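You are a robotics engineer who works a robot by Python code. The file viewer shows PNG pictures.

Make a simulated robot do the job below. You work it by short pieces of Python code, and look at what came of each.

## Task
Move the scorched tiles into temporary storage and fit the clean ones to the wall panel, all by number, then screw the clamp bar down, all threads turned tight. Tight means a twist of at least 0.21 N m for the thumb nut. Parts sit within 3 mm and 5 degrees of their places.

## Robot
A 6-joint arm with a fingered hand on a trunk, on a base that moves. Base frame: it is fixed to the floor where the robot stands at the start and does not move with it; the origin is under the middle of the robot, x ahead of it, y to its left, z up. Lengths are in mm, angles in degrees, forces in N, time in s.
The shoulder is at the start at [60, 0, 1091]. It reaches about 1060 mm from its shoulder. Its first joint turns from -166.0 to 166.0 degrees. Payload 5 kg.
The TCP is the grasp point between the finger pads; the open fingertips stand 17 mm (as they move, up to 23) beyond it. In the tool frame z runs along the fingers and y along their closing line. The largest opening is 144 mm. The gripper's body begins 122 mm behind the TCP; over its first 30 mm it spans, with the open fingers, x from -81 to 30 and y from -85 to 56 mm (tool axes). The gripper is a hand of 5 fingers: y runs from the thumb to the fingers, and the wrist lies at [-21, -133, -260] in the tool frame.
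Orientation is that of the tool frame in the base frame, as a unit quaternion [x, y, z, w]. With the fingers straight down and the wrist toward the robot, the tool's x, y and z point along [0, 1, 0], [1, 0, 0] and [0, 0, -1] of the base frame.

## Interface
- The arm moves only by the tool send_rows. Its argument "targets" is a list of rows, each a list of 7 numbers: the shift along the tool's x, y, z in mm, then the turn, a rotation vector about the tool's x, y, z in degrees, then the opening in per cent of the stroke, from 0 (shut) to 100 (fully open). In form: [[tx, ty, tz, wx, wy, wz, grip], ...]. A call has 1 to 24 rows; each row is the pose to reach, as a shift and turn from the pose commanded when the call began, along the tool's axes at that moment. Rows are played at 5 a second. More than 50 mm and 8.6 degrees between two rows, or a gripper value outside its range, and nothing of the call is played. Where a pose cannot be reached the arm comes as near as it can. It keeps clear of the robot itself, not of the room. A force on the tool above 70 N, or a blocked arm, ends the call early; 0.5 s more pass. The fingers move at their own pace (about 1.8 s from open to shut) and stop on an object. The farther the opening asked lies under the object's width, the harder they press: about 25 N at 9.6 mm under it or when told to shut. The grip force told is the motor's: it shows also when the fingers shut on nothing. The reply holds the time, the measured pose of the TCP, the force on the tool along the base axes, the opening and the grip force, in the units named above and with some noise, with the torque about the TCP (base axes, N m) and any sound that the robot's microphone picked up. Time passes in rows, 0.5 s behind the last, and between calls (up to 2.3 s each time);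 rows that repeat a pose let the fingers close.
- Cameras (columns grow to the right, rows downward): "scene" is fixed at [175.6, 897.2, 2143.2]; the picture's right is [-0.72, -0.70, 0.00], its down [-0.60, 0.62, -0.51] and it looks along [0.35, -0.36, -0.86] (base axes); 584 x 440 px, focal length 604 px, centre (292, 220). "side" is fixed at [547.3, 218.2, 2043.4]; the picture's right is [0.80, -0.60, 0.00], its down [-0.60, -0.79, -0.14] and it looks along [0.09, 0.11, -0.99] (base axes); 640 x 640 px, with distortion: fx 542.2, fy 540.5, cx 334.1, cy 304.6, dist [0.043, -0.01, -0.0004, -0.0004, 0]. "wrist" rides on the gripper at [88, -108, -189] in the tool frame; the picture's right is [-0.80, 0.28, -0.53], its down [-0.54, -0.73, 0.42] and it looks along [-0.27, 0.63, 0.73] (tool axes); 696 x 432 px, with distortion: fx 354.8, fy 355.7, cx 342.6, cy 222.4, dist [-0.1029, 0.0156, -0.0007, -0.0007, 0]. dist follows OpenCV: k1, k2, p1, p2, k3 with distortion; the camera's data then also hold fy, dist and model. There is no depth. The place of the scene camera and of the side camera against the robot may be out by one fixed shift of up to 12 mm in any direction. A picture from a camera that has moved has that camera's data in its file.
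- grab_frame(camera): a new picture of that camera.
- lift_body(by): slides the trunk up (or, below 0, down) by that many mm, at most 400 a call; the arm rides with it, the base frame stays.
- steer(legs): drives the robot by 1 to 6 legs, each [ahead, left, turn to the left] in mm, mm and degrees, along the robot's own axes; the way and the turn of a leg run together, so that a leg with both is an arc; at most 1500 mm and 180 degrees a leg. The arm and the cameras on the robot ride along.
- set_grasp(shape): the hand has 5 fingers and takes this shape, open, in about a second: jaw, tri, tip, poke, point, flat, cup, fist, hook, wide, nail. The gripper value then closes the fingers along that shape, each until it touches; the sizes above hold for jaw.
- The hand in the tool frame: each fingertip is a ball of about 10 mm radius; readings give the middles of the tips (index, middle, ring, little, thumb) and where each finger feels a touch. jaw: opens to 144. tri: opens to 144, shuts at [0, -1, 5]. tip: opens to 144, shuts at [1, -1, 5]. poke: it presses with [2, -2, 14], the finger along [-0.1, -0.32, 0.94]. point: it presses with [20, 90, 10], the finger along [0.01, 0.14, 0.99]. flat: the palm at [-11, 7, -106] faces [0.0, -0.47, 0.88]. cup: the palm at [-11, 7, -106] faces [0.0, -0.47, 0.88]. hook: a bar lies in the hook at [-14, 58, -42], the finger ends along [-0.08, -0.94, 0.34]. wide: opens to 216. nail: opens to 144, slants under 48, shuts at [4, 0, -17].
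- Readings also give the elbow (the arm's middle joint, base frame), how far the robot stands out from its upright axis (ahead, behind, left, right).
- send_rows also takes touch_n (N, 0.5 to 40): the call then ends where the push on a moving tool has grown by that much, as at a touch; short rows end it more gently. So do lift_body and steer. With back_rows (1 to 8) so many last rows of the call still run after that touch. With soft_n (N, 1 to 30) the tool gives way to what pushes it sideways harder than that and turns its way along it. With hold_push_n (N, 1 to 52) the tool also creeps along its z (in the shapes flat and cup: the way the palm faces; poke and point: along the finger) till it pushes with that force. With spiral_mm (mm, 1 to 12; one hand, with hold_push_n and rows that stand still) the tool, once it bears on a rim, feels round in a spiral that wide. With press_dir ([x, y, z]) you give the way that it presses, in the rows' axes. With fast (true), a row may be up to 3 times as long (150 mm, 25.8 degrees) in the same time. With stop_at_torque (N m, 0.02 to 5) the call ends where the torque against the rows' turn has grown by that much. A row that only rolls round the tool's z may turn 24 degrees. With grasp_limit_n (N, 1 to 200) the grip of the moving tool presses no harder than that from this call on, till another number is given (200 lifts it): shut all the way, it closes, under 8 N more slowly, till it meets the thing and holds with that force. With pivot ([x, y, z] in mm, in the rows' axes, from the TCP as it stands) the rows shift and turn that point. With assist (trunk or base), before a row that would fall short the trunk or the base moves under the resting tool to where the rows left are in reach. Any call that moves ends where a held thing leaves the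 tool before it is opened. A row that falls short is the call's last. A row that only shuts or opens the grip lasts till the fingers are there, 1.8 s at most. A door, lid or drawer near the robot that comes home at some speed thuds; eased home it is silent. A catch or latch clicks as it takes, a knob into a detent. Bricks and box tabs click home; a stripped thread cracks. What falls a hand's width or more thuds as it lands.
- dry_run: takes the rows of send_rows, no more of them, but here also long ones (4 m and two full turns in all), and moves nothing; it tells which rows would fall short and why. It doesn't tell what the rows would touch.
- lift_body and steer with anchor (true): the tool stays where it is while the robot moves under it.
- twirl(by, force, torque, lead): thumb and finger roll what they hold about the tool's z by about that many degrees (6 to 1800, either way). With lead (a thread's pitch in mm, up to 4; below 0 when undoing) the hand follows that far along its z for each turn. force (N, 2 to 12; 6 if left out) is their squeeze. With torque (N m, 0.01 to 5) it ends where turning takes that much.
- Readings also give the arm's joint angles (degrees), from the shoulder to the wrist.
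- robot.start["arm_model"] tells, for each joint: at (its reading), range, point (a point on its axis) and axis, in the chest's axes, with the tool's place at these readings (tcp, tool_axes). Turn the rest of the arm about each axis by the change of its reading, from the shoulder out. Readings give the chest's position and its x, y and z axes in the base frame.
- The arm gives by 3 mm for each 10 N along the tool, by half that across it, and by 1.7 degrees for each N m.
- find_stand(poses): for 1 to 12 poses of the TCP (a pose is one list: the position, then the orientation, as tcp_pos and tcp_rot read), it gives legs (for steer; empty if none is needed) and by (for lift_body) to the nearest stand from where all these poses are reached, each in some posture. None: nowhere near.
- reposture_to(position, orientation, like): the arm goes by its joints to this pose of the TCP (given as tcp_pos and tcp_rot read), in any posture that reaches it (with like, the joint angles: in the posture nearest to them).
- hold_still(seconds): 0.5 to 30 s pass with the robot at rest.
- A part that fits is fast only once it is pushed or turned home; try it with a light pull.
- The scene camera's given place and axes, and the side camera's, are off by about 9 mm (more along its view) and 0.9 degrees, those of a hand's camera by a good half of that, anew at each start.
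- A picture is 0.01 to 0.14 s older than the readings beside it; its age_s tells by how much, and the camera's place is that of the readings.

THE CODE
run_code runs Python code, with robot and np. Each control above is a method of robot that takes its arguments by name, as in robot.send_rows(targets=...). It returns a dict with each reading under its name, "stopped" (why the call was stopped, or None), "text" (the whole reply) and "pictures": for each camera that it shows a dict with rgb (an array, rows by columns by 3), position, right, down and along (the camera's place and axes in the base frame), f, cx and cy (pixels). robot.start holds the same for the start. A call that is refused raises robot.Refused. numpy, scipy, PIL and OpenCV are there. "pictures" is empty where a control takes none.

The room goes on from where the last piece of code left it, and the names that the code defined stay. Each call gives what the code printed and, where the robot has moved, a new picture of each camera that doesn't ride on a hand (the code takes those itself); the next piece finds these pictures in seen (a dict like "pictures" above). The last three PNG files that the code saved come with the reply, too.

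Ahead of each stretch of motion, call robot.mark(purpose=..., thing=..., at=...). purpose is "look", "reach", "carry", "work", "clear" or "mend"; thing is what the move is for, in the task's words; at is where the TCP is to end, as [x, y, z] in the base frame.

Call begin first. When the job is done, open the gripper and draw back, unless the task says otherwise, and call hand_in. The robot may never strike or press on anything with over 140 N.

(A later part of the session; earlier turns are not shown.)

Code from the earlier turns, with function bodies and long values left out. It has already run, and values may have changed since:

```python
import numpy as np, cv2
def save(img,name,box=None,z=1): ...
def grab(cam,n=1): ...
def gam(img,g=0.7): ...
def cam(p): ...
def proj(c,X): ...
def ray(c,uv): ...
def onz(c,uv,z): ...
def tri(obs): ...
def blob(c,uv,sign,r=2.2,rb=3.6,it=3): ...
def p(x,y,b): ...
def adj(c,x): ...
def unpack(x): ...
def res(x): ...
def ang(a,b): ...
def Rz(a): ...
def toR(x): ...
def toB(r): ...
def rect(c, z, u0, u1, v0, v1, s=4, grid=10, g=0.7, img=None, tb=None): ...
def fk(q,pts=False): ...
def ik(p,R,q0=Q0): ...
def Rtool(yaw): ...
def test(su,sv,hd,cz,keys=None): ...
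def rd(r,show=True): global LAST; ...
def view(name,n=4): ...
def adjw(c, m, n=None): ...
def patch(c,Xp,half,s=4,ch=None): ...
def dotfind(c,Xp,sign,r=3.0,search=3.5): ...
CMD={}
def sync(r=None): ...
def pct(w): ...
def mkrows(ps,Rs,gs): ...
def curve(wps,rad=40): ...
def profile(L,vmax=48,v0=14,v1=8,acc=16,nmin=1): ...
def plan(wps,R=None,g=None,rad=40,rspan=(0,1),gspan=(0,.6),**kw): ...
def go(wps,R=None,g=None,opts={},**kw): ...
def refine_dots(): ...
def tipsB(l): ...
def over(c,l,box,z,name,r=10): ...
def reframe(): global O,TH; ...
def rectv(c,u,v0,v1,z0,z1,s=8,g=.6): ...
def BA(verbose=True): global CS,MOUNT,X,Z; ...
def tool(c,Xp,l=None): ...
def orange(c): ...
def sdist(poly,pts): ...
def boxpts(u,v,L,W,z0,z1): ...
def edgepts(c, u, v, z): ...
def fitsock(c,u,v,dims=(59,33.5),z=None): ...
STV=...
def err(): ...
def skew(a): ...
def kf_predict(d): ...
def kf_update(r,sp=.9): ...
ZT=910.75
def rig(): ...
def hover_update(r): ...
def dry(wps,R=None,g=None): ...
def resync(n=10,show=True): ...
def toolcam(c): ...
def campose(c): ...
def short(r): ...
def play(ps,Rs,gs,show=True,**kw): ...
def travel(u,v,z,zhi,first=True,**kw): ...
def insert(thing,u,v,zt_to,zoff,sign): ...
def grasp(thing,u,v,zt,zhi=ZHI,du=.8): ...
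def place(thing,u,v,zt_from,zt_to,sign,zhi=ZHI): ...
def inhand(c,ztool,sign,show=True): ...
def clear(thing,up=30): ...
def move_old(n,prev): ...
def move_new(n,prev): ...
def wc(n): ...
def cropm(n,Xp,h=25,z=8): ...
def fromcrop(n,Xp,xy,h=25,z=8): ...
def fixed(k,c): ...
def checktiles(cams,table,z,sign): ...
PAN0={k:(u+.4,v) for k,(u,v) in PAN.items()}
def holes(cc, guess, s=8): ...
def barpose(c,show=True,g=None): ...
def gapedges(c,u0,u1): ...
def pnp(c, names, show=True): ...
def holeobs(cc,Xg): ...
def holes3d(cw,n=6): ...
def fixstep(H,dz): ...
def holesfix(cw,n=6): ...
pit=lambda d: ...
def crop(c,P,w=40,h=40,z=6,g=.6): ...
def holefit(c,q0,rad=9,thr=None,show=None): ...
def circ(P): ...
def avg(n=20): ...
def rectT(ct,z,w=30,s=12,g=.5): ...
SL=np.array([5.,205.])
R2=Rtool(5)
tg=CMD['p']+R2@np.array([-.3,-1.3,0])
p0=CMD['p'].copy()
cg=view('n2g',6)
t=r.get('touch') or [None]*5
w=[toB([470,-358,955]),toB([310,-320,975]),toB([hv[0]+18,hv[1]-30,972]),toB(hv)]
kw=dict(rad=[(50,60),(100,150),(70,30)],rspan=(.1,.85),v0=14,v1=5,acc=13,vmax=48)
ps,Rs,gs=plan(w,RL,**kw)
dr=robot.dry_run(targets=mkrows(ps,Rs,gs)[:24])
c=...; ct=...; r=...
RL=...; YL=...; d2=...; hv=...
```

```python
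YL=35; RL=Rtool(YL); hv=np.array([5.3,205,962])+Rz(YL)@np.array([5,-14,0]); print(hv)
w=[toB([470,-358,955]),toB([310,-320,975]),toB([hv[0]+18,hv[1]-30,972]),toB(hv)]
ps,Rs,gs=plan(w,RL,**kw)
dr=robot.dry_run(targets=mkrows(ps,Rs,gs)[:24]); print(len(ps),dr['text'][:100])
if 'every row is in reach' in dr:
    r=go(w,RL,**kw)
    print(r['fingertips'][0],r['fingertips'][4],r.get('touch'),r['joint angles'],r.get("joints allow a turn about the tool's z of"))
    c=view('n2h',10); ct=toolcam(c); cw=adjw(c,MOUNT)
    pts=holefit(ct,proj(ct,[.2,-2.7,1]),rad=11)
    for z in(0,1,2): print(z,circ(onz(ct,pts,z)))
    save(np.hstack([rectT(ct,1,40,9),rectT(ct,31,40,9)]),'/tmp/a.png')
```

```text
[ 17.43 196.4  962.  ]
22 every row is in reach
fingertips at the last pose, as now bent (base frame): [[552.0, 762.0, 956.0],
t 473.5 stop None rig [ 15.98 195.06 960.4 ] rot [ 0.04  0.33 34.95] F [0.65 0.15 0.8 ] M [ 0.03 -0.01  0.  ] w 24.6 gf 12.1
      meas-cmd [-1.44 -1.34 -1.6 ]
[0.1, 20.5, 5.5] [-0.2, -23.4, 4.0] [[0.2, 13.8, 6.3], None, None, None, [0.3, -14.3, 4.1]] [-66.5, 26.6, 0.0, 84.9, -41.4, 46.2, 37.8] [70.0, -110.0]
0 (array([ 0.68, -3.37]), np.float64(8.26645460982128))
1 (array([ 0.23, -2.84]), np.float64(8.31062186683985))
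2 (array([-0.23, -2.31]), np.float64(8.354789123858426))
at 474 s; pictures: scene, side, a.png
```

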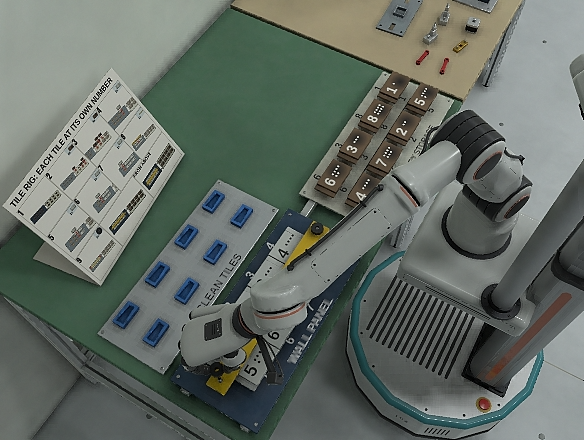

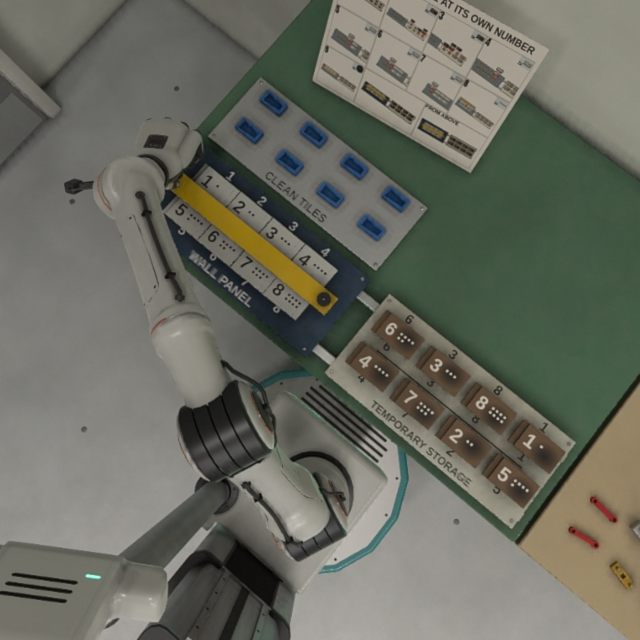

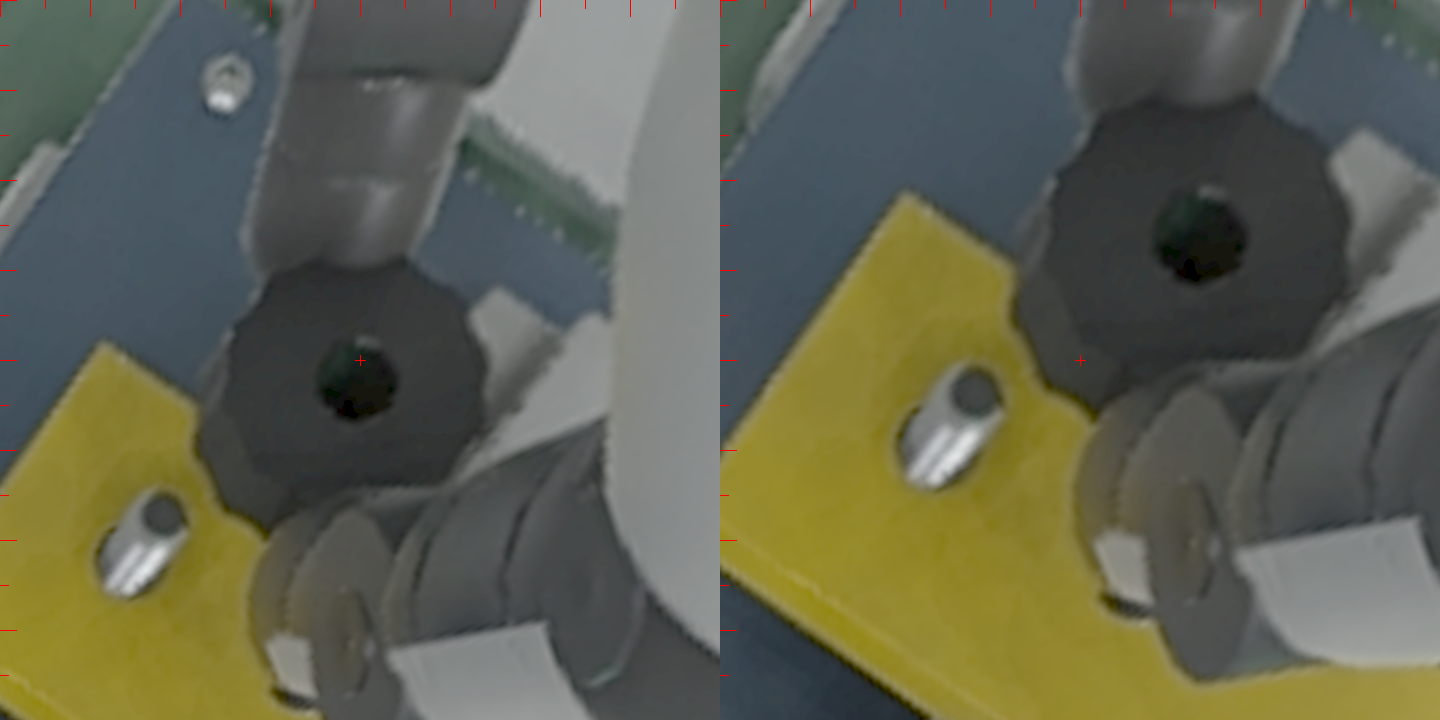

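```python
p0=CMD['p'].copy(); d=RL@np.array([12.5,-1.9,0])
ps=[p0+d*f+np.array([0,0,z-p0[2]]) for f,z in[(.22,960.5),(.66,957.5),(.95,955),(1,952.8),(1,951)]+[(1,z) for z in np.arange(949.5,939,-1.1)]]
r=play(ps,[RL]*len(ps),[CMD['g']]*len(ps),touch_n=3)
print(r['fingertips'][0],r['fingertips'][4],r.get('touch'), 'F tool',np.array(r['contact_force'])@RL)
c=view('n2t',10); ct=toolcam(c); cw=adjw(c,MOUNT)
pts=holefit(ct,proj(ct,[.2,-2.7,1]),rad=11)
for z in(1,2): print(z,circ(onz(ct,pts,z)))
save(np.hstack([rectT(ct,1,40,9),rectT(ct,rig()[2]-920.7,40,9)]),'/tmp/a.png')
```

```text
t 476.0 stop stopped in row 10: the force on the tool changed by as much as was asked; the commanded pose now lies on the row's line, as far along as the tool got rig [  9.39 205.86 947.9 ] rot [ 0.04  0.33 34.95] F [ 0.95 -1.16  1.6 ] M [-0.   -0.01 -0.06] w 24.6 gf 11.7
   cmd [  8.63 205.88 947.7 ] rot [-0.    0.01 35.  ] was off [-0.07  0.33  8.1 ] meas-cmd [ 0.76 -0.02  0.2 ] rms 0.5 70
[0.1, 20.5, 5.5] [-0.2, -23.4, 4.0] [[-0.3, 13.7, 6.1], None, None, None, [-0.1, -15.2, 3.9]] F tool [-1.5   0.11 -1.6 ]
1 (array([ 0.29, -2.46]), np.float64(8.654512086519572))
2 (array([-0.16, -1.93]), np.float64(8.700506967025547))
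at 476 s; pictures: scene, side, a.png
```

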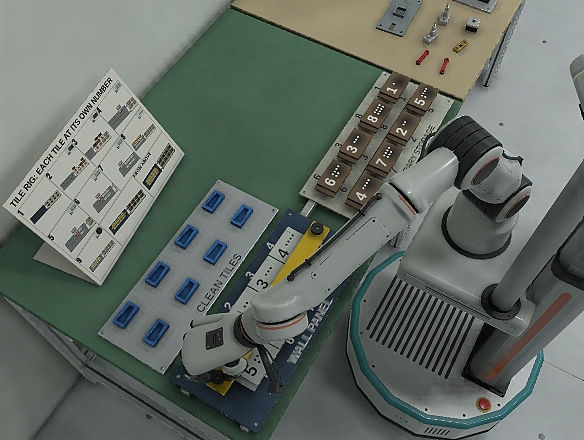

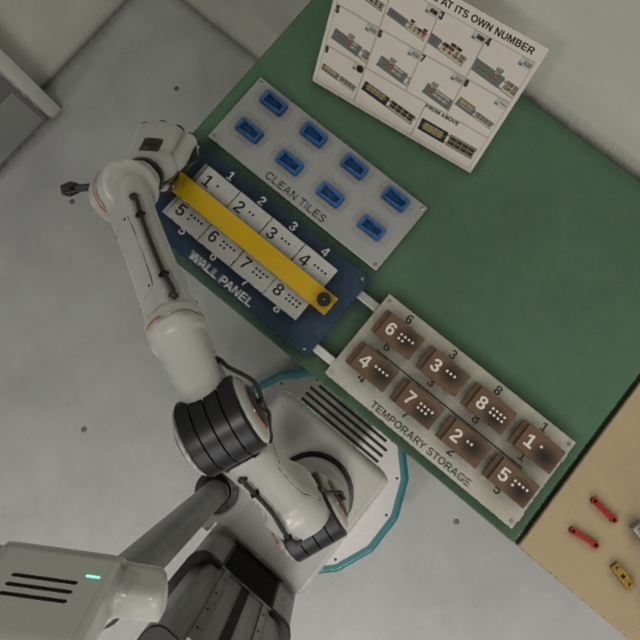

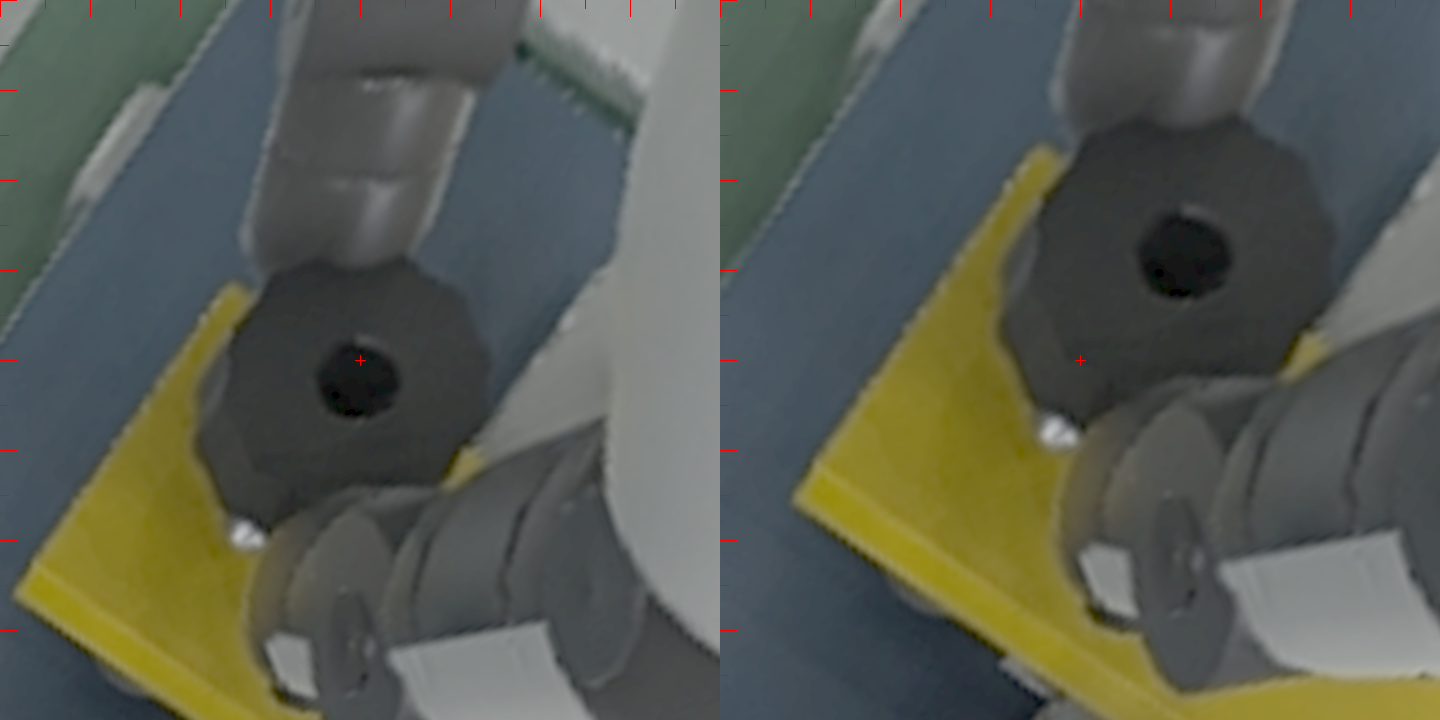

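```python
p0=CMD['p'].copy(); d=RL@np.array([-.2,-2.4,0])
ps=[p0+d*f+np.array([0,0,z-p0[2]]) for f,z in[(.5,948.6),(1,948.6),(1,947.8)]+[(1,z) for z in np.arange(946.8,939,-1.0)]]
r=play(ps,[RL]*len(ps),[CMD['g']]*len(ps),touch_n=4)
print(r['fingertips'][0],r['fingertips'][4],r.get('touch'), 'F tool',np.array(r['contact_force'])@RL)
c=view('n2t2',10); ct=toolcam(c); cw=adjw(c,MOUNT)
pts=holefit(ct,proj(ct,[.2,-2.7,1]),rad=11)
for z in(1,2): print(z,circ(onz(ct,pts,z)))
save(np.hstack([rectT(ct,1,40,9),rectT(ct,rig()[2]-920.7,40,9)]),'/tmp/a.png')
```

```text
t 478.4 stop None rig [  7.24 203.82 941.2 ] rot [ 0.09  0.07 34.95] F [0.22 1.7  1.6 ] M [-0.01 -0.06  0.04] w 24.5 gf 11.8
      meas-cmd [ 0.46 -0.52  1.4 ]
[0.1, 20.5, 5.5] [-0.2, -23.4, 4.0] [[-0.1, 15.0, 6.0], None, None, None, [0.0, -15.0, 3.9]] F tool [ 1.27  1.15 -1.6 ]
1 (array([ 0.59, -2.39]), np.float64(8.723880984349986))
2 (array([ 0.14, -1.86]), np.float64(8.770244529678964))
at 478 s; pictures: scene, side, a.png
```

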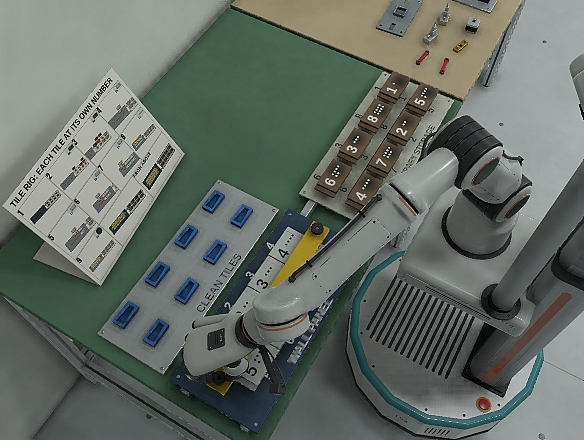

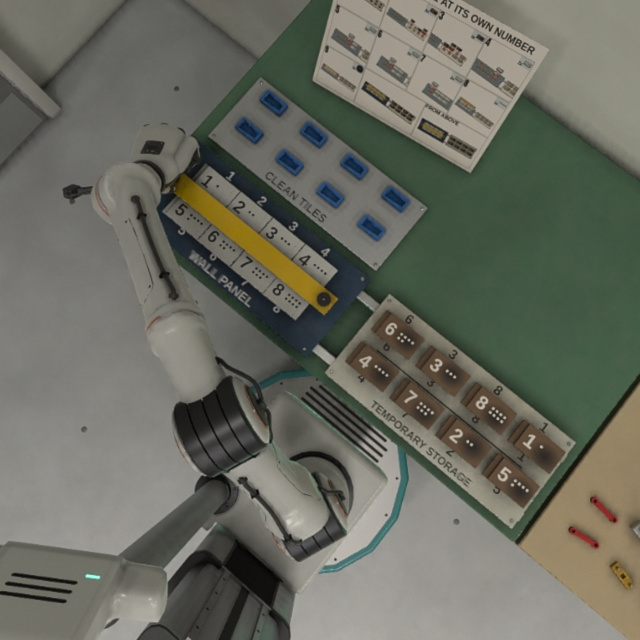

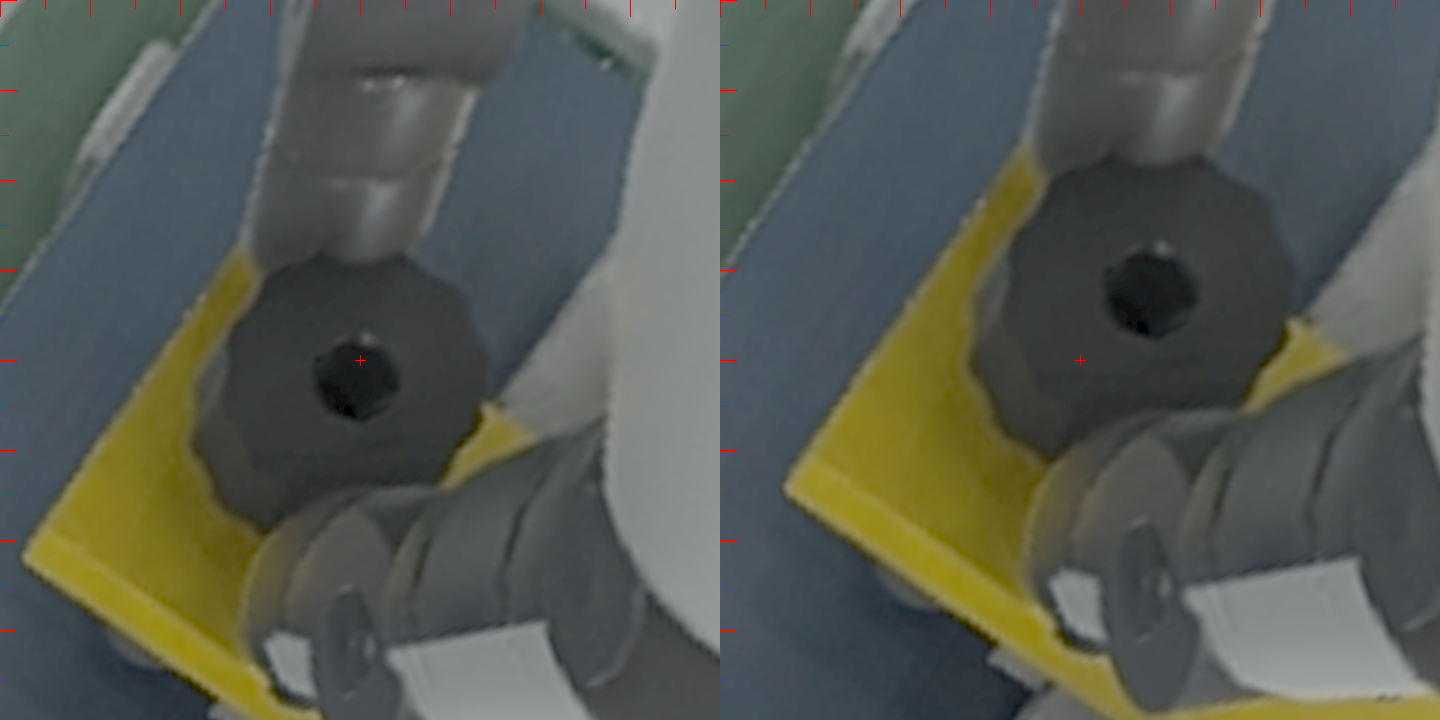

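```python
robot.mark(purpose='work',thing='thumb nut',at=[float(x) for x in toB([*rig()[:2],937.3])])
r=robot.twirl(by=1290,force=8,torque=0.08,lead=0.7); rd(r); print(r['text'])
resync(14); CMD['g']=pct(r['grip_width'])
c=view('n2w1',10); ct=toolcam(c); cw=adjw(c,MOUNT)
save(np.hstack([rectT(ct,2,30,12),rectT(ct,rig()[2]-920.7,30,12)]),'/tmp/a.png')
```

```text
t 526.1 stop the twist at the wrist rose to the torque asked for rig [  6.9  204.52 938.7 ] rot [ 0.02  0.16 34.95] F [0.19 0.36 0.6 ] M [ 0.03 -0.01  0.03] w 35.3 gf 0.0
clock: 526.1
tcp_pos: [526.0, 751.7, 938.7]
tcp_rot: [0.351, 0.936, -0.001, -0.001]
contact_force: [0.1, 0.4, 0.6]
torque: [0.03, 0.0, 0.03]
grip_width: 35.3
grip_force: 0.0
shape: tip
fingertips: [[2.0, 25.9, 6.1], [-12.4, -3.9, -72.5], [-35.1, -8.5, -83.7], [-50.6, -10.6, -92.7], [-0.7, -28.6, 3.2]]
joint angles: [-67.6, 28.4, 0.0, 85.6, -43.1, 44.3, 41.6]
elbow: [398.9, 249.2, 1332.9]
trunk travel left (down, up): [-448.0, 142.0]
robot x, y, heading: [312.2, 31.0, 13.9]
stands out: [460.0, 319.0, 702.0, 319.0]
chest position: [311.6, 35.7, 1038.1]
chest axes: [[0.9703, 0.2418, -0.0004], [-0.2418, 0.9703, -0.0021], [-0.0002, 0.0022, 1.0]]
fingers rolled: 1059.0
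strokes: 24
stopped: the twist at the wrist rose to the torque asked for
   cmd [  6.97 204.25 938.03] rot [-0.    0.08 35.  ] was off [ 0.19 -0.09 -1.77] meas-cmd [-0.07  0.27  0.67] rms 0.47 70
at 526 s; pictures: scene, side, a.png
```

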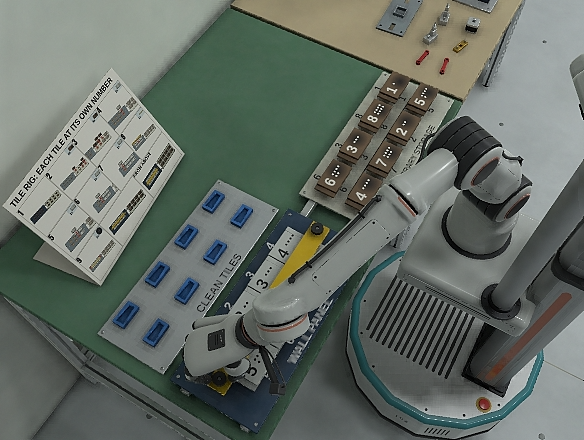

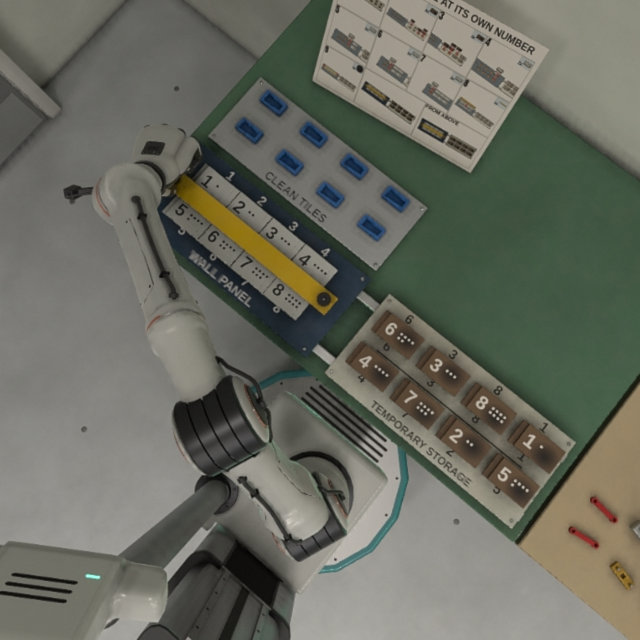

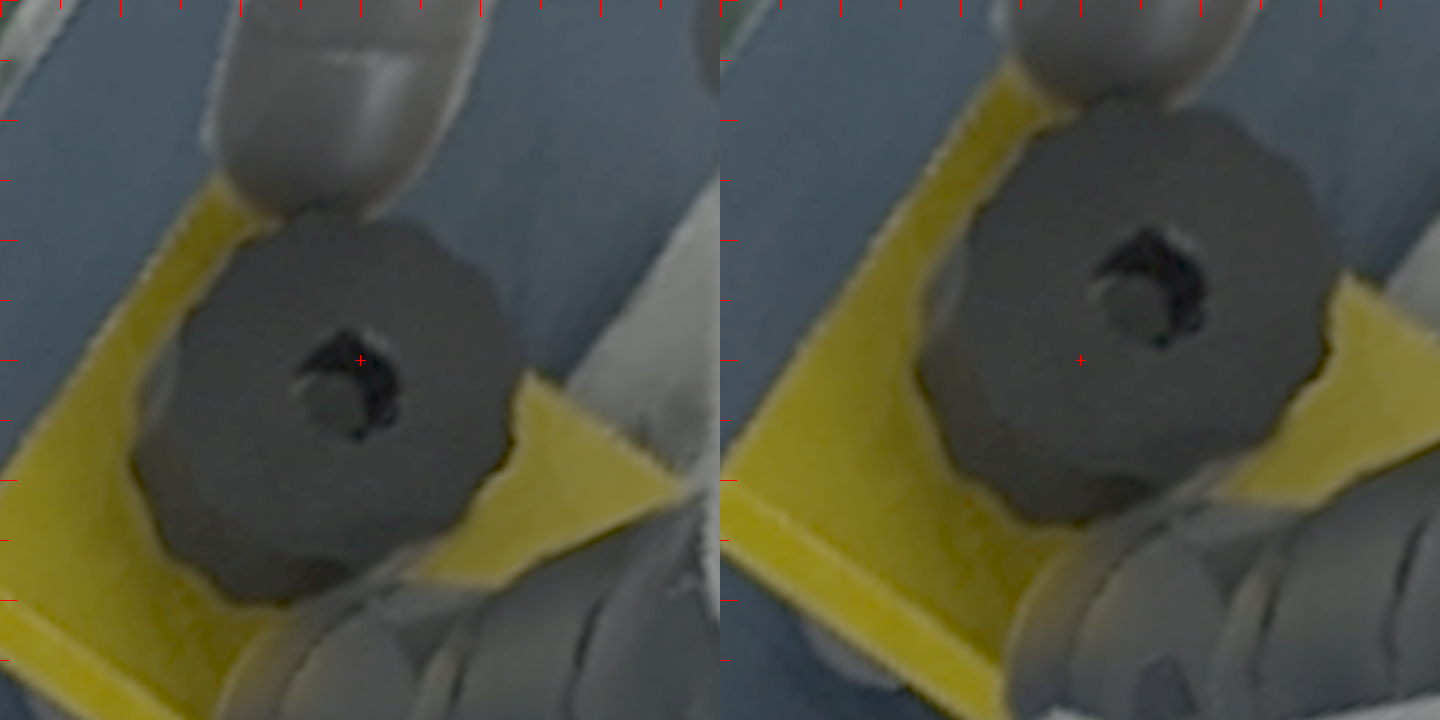

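```python
p0=CMD['p']+RL@np.array([0,-.6,0]); p0[2]=937.1
r=play([p0,p0],[RL]*2,[CMD['g'],pct(10)],grasp_limit_n=200)
print(r['fingertips'][0],r['fingertips'][4],r.get('touch'))
cg=view('n2gg',6)
if r['grip_force']>18 and r['grip_width']>21:
    ys=35-np.arange(1,25)*3.0
    r=play([p0]*len(ys),[Rtool(y) for y in ys],[CMD['g']]*len(ys),stop_at_torque=0.29)
    print(r['text'])
c=view('n2tt',8)
save(np.hstack([rectT(toolcam(cg),2,30,12),rectT(toolcam(c),2,30,12)]),'/tmp/a.png')
```

```text
t 527.4 stop None rig [  6.48 204.11 938.5 ] rot [ 0.    0.   34.95] F [ 1.67 -0.72  2.7 ] M [ 0.   -0.06 -0.03] w 17.9 gf 10.8
      meas-cmd [0.01 0.2  1.4 ]
[-0.3, 22.5, 6.6] [0.1, -21.8, 5.3] [[1.0, 16.2, 9.0], None, None, None, [0.1, -13.5, 5.1]]
at 527 s; pictures: scene, side, a.png
```

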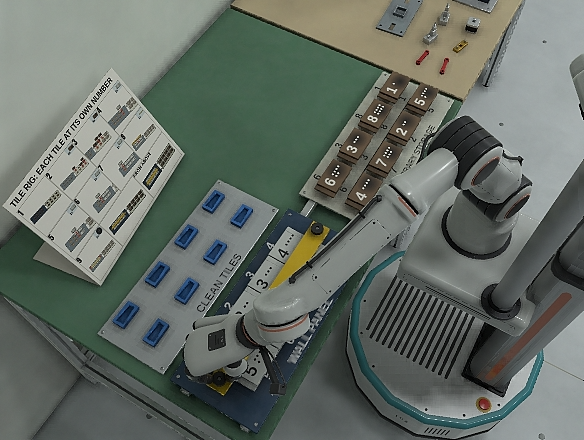

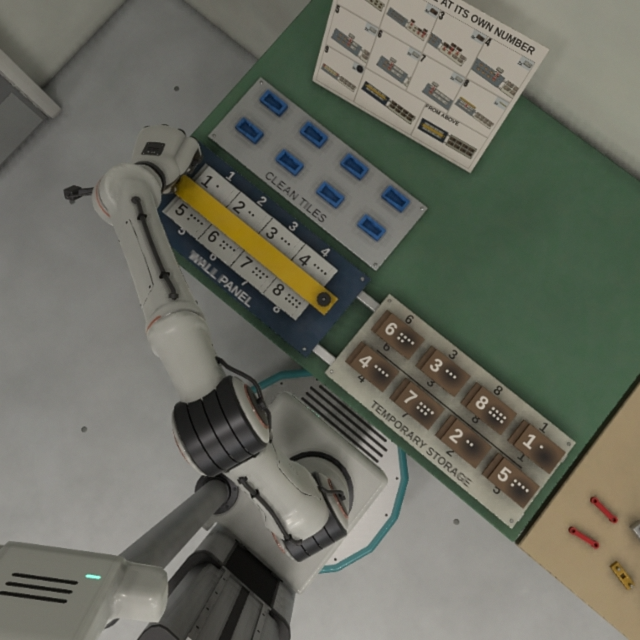

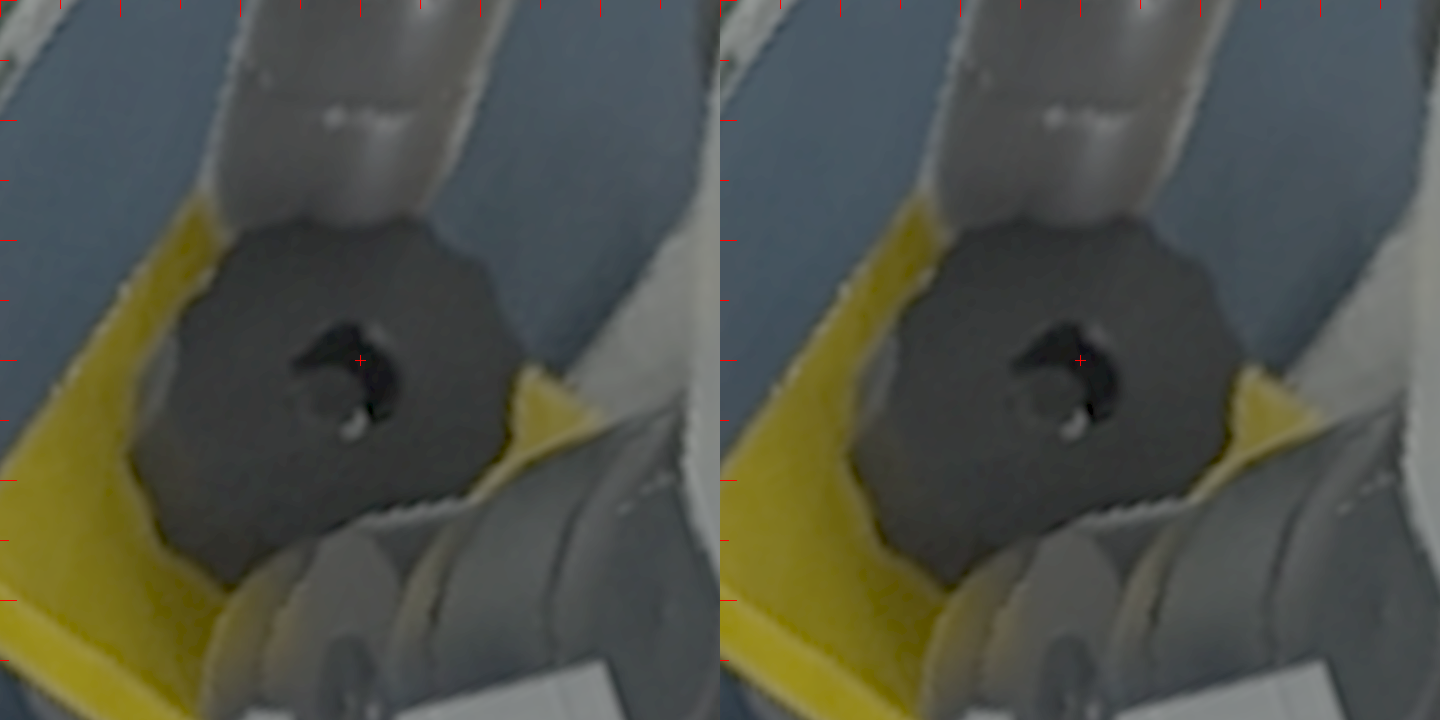

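```python
p0=CMD['p'].copy()
r=play([p0],[RL],[0.])
print(r['fingertips'][0],r['fingertips'][4],r.get('touch'))
cg=view('n2gg',6)
if r['grip_force']>18 and r['fingertips'][0][1]-r['fingertips'][4][1]>41:
    ys=35-np.arange(1,25)*3.0
    r=play([p0]*len(ys),[Rtool(y) for y in ys],[CMD['g']]*len(ys),stop_at_torque=0.29)
    print(r['text'])
c=view('n2tt',8)
save(np.hstack([rectT(toolcam(cg),2,30,12),rectT(toolcam(c),2,30,12)]),'/tmp/a.png')
```

```text
t 528.1 stop None rig [  7.8  202.76 938.2 ] rot [ 0.    0.   34.95] F [ 1.21 -0.09  1.6 ] M [ 0.03 -0.05 -0.06] w 20.3 gf 15.5
      meas-cmd [ 1.32 -1.15  1.1 ]
[0.9, 21.9, 5.7] [0.1, -21.8, 5.3] [[2.1, 16.7, 7.5], None, None, None, [-0.1, -13.7, 5.0]]
at 528 s; pictures: scene, side, a.png
```

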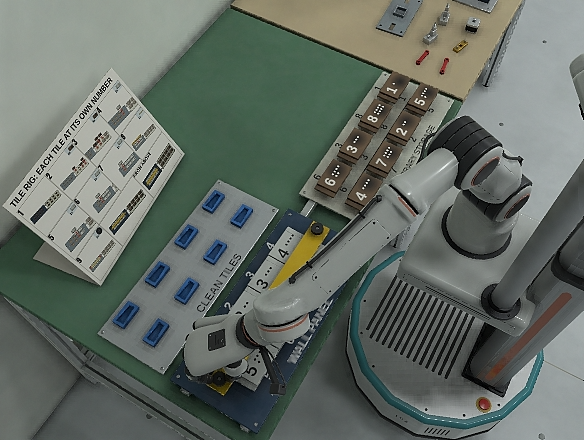

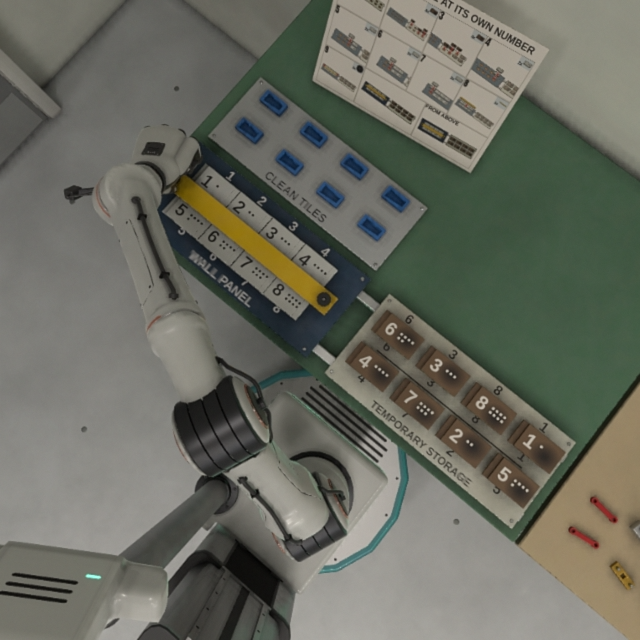

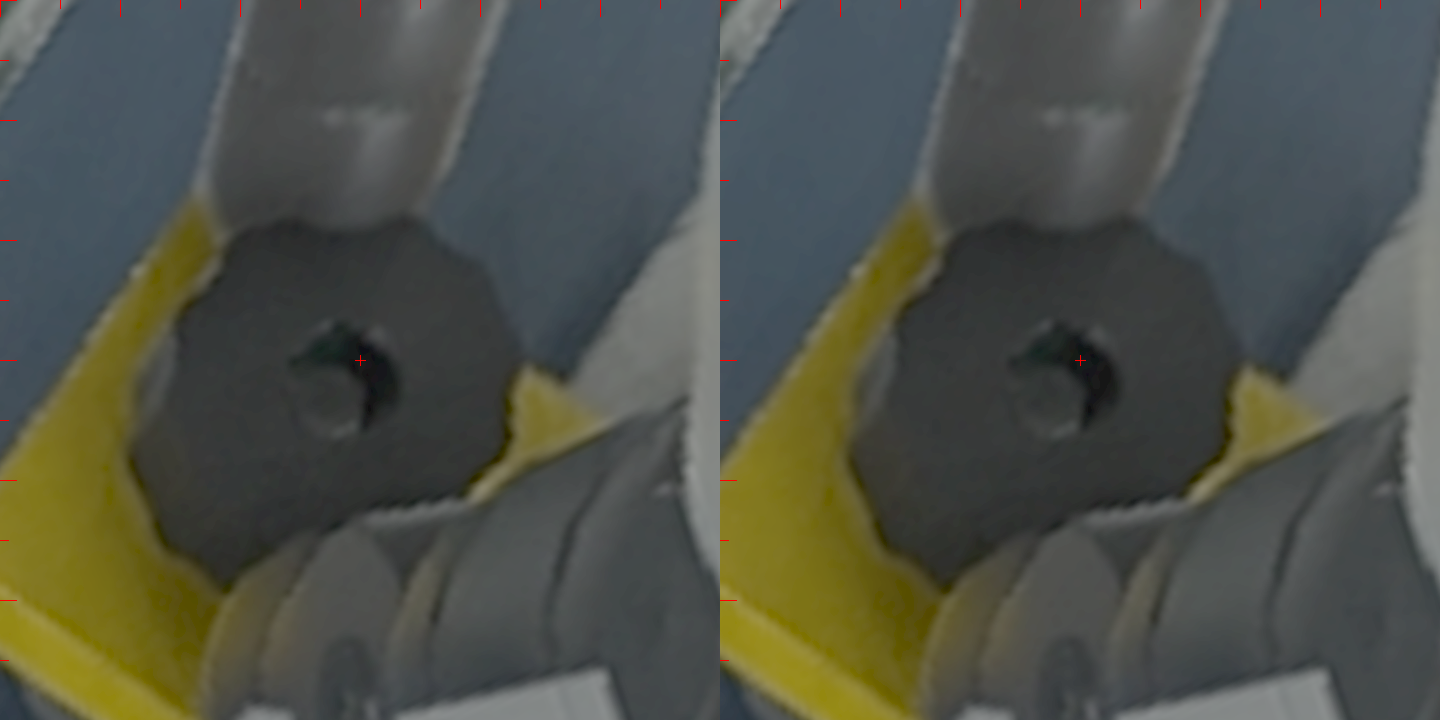

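```python
ys=35-np.arange(1,16)*3.0
r=play([p0]*len(ys),[Rtool(y) for y in ys],[CMD['g']]*len(ys),stop_at_torque=0.29)
print(r['text'])
c=view('n2tt',8)
save(np.hstack([rectT(toolcam(cg),2,30,12),rectT(toolcam(c),2,30,12)]),'/tmp/a.png')
```

```text
t 530.2 stop stopped in row 7: the torque grew by the amount asked; the commanded pose is now the measured one rig [  7.19 204.45 937.3 ] rot [ 0.56 -0.15 17.14] F [0.65 1.38 0.4 ] M [0.02 0.03 0.34] w 18.0 gf 25.3
   cmd [  6.41 205.59 937.8 ] rot [ 0.58 -0.31 16.6 ] was off [-0.07  1.68  0.7 ] meas-cmd [ 0.78 -1.13 -0.5 ] rms 0.36 70
clock: 530.2
tcp_pos: [526.3, 751.7, 937.3]
tcp_rot: [0.492, 0.871, 0.004, -0.003]
contact_force: [0.3, 1.5, 0.4]
torque: [0.01, 0.03, 0.34]
grip_width: 18.0
grip_force: 25.3
shape: tip
fingertips: [[1.3, 20.7, 6.0], [-11.8, -3.3, -84.5], [-36.3, -5.9, -92.9], [-52.9, -7.1, -100.1], [-4.6, -22.7, 3.7]]
touch: [[-0.7, 14.6, 6.1], -, -, -, [-1.9, -13.9, 4.1]]
joint angles: [-71.1, 31.9, 0.0, 80.4, -54.8, 58.9, 59.3]
elbow: [388.7, 268.0, 1318.3]
joints allow a turn about the tool's z of: [60.0, -40.0]
trunk travel left (down, up): [-448.0, 142.0]
robot x, y, heading: [312.2, 31.0, 13.9]
stands out: [448.0, 319.0, 709.0, 319.0]
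chest position: [311.6, 35.8, 1038.1]
chest axes: [[0.9704, 0.2416, -0.0003], [-0.2416, 0.9704, -0.0023], [-0.0002, 0.0023, 1.0]]
stopped in row 7: the torque grew by the amount asked; the commanded pose is now the measured one
at 530 s; pictures: scene, side, a.png
```

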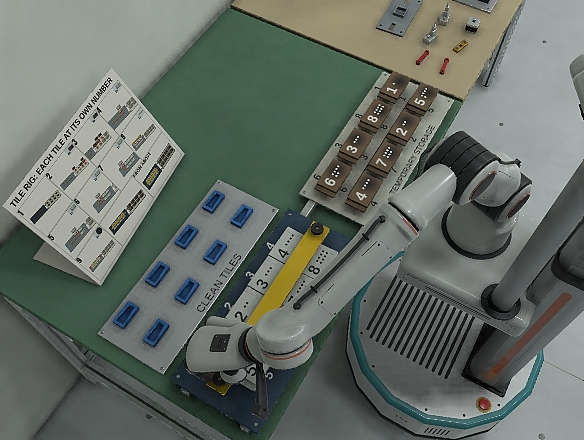

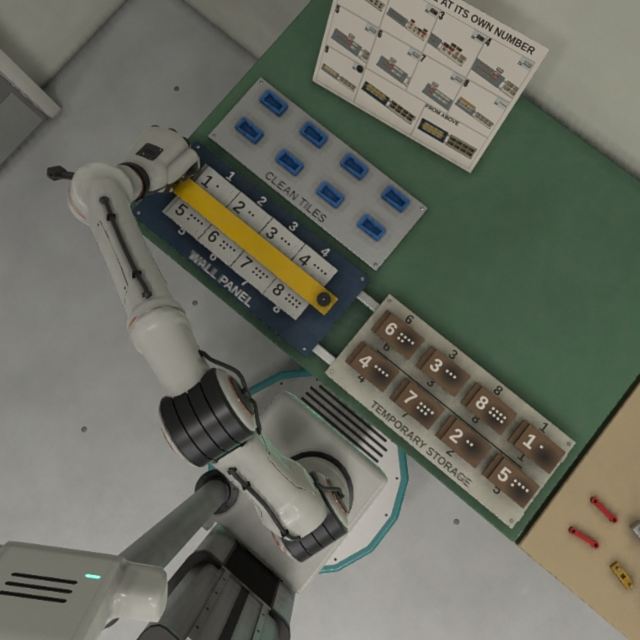

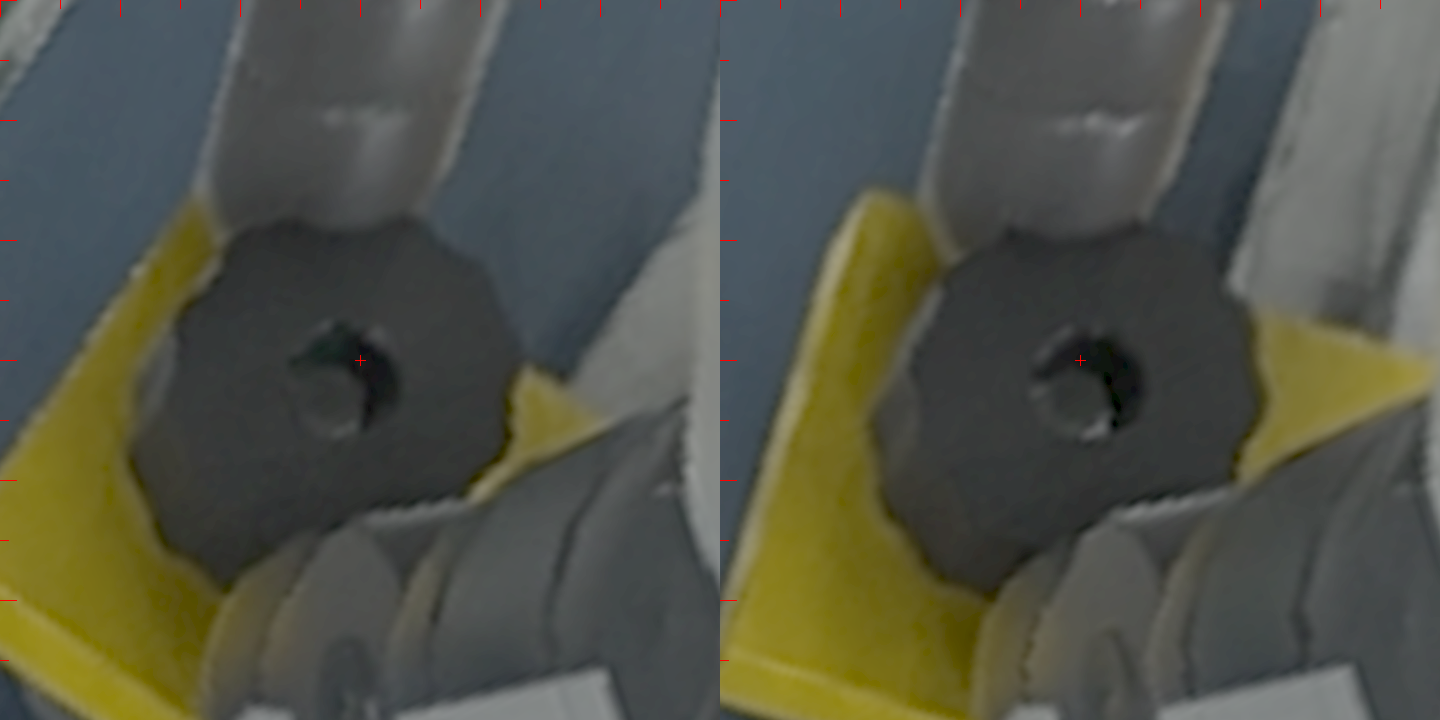

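```python
r=robot.hold_still(seconds=1.0); rd(r); print(r['fingertips'][0],r['fingertips'][4],r.get('touch'),r.get('mean force'),[k for k in r if 'sound' in k or 'hear' in k])
cg=c; c=view('n2t3',8)
save(np.hstack([rectT(toolcam(cg),2,30,12),rectT(toolcam(c),2,30,12)]),'/tmp/a.png')
```

```text
t 531.2 stop None rig [  7.19 204.04 937.3 ] rot [ 0.48 -0.06 17.24] F [ 0.1  -0.85  1.4 ] M [0.01 0.01 0.34] w 18.2 gf 24.8
[1.3, 20.7, 6.0] [-2.8, -21.7, 3.3] [[-0.5, 16.4, 6.2], None, None, None, [-2.5, -14.2, 5.0]] [0.57, 0.11, 0.49] []
at 531 s; pictures: scene, side, a.png
```

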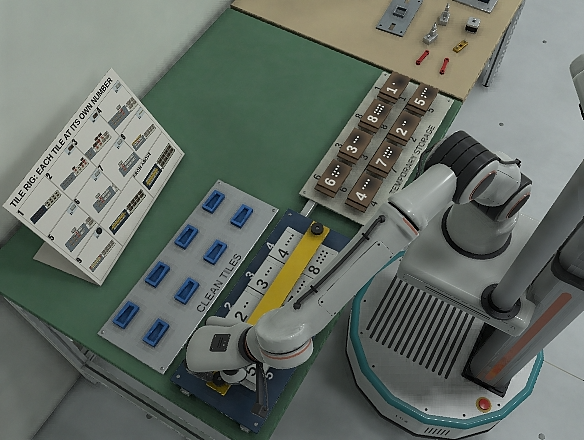

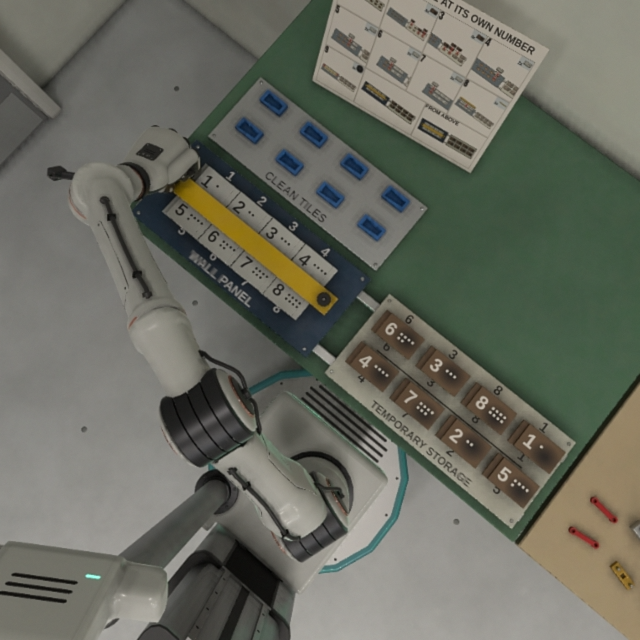

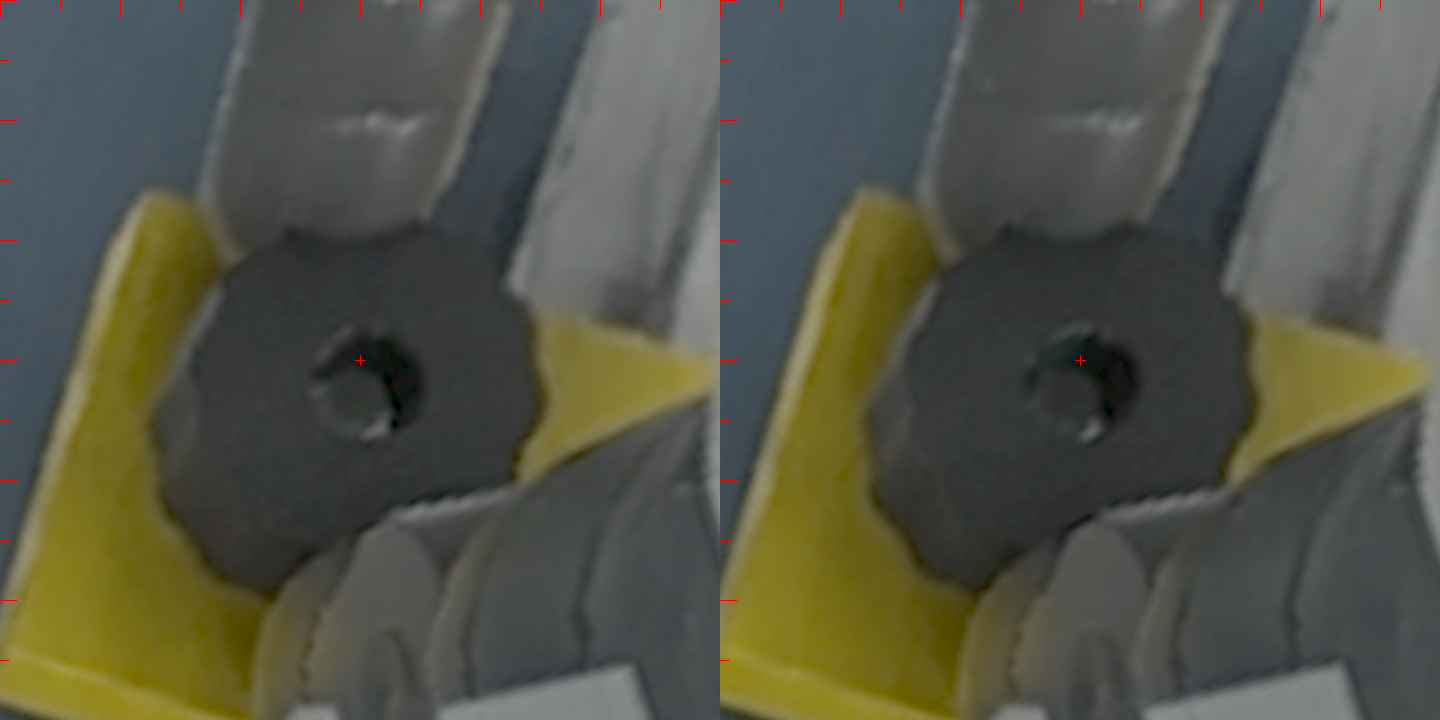

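```python
a=rig(); Rn=CMD['R'].copy(); end=np.array([-20,130,1075.])
robot.mark(purpose='clear',thing='thumb nut',at=[float(x) for x in toB(end)])
g0=CMD['g']; CMD['g']=pct(46)
ps,Rs,gs=plan([toB([a[0],a[1],1000]),toB(end)],Rtool(15),100,rad=35,gspan=(.15,.9),v0=8,v1=8,acc=10,vmax=40)
CMD['g']=g0
ps=[CMD['p'].copy()]+list(ps); Rs=[Rn]+Rs; gs=[pct(46)]+gs
dr=robot.dry_run(targets=mkrows(ps,Rs,gs)); print(len(ps),dr['text'][:200]); print(np.round([toR(x) for x in ps]))
if 'every row is in reach' in dr:
    r=play(ps,Rs,gs); print(r['text'])
    c=view('end',10); cw=adjw(c,MOUNT)
    sc=fixed('sc',cam(grab('scene',16))); si=fixed('si',cam(grab('side',16)))
    save(gam(c['img'],.7),'/tmp/a.png',z=2); save(gam(sc['img'],.8),'/tmp/b.png',z=2)
    save(np.vstack([rect(sc,911,-110,110,-800,260,s=1.4),rect(si,911,-110,110,-800,260,s=1.4)]),'/tmp/c.png')
    checktiles([sc,si,cw],PAN0,ZT,-1); checktiles([sc,si],STV,ZT,1)
```

```text
9 every row is in reach
fingertips at the last pose, as now bent (base frame): [[536.0, 684.0, 1069.0], [521.0, 661.0, 1159.0], [530.0, 638.0, 1168.0], [537.0, 623.0, 1175.0], [500.0, 659.0, 1071.0]]
[[   6.  206.  938.]
 [   6.  206.  946.]
 [   6.  206.  963.]
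 [   5.  202.  990.]
 [  -1.  184. 1022.]
 [  -9.  162. 1043.]
 [ -14.  146. 1059.]
 [ -18.  135. 1070.]
 [ -20.  130. 1075.]]
t 534.5 stop None rig [ -19.97  129.9  1075.4 ] rot [ 0.11  0.23 15.23] F [ 0.1  -0.02 -0.8 ] M [-0.02  0.05 -0.02] w 131.5 gf 0.1
      meas-cmd [ 0.03 -0.1   0.4 ]
clock: 534.5
tcp_pos: [517.9, 672.8, 1075.4]
tcp_rot: [0.506, 0.862, -0.001, -0.002]
contact_force: [0.1, 0.0, -0.8]
torque: [-0.03, 0.04, -0.02]
grip_width: 131.5
grip_force: 0.1
shape: tip
fingertips: [[-0.4, 73.9, 5.8], [-13.4, -5.0, -66.7], [-35.1, -10.4, -79.2], [-51.3, -11.3, -87.5], [-0.1, -76.5, 4.3]]
joint angles: [-71.3, 15.0, 0.0, 85.1, -54.5, 72.8, 47.6]
elbow: [377.0, 176.1, 1372.9]
joints allow a turn about the tool's z of: [70.0, -150.0]
trunk travel left (down, up): [-448.0, 142.0]
robot x, y, heading: [312.2, 31.0, 13.9]
stands out: [441.0, 319.0, 639.0, 319.0]
chest position: [311.5, 35.4, 1038.1]
chest axes: [[0.9704, 0.2417, -0.0002], [-0.2417, 0.9704, -0.0019], [-0.0002, 0.0019, 1.0]]
1 [None, [-0.5, 0.2], [-2.1, -1.5]]
2 [None, [-0.7, 0.0], [-2.1, -1.5]]
3 [None, [-0.8, -0.3], None]
4 [None, [-0.8, -0.5], None]
5 [None, [1.0, 0.7], [-0.6, -0.9]]
6 [None, [0.7, 0.3], None]
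7 [None, [0.5, -0.3], None]
8 [None, [0.9, 0.1], None]
6 [None, [0.3, 0.8]]
3 [None, [0.2, 0.1]]
8 [None, [-0.5, 0.5]]
1 [[0.2, -0.9], [0.0, -0.1]]
4 [None, [-0.1, 0.1]]
7 [None, [-0.3, 0.7]]
2 [None, [-0.1, 0.6]]
5 [None, [-0.6, 0.8]]
at 535 s; pictures: scene, side, a.png, b.png, c.png
```

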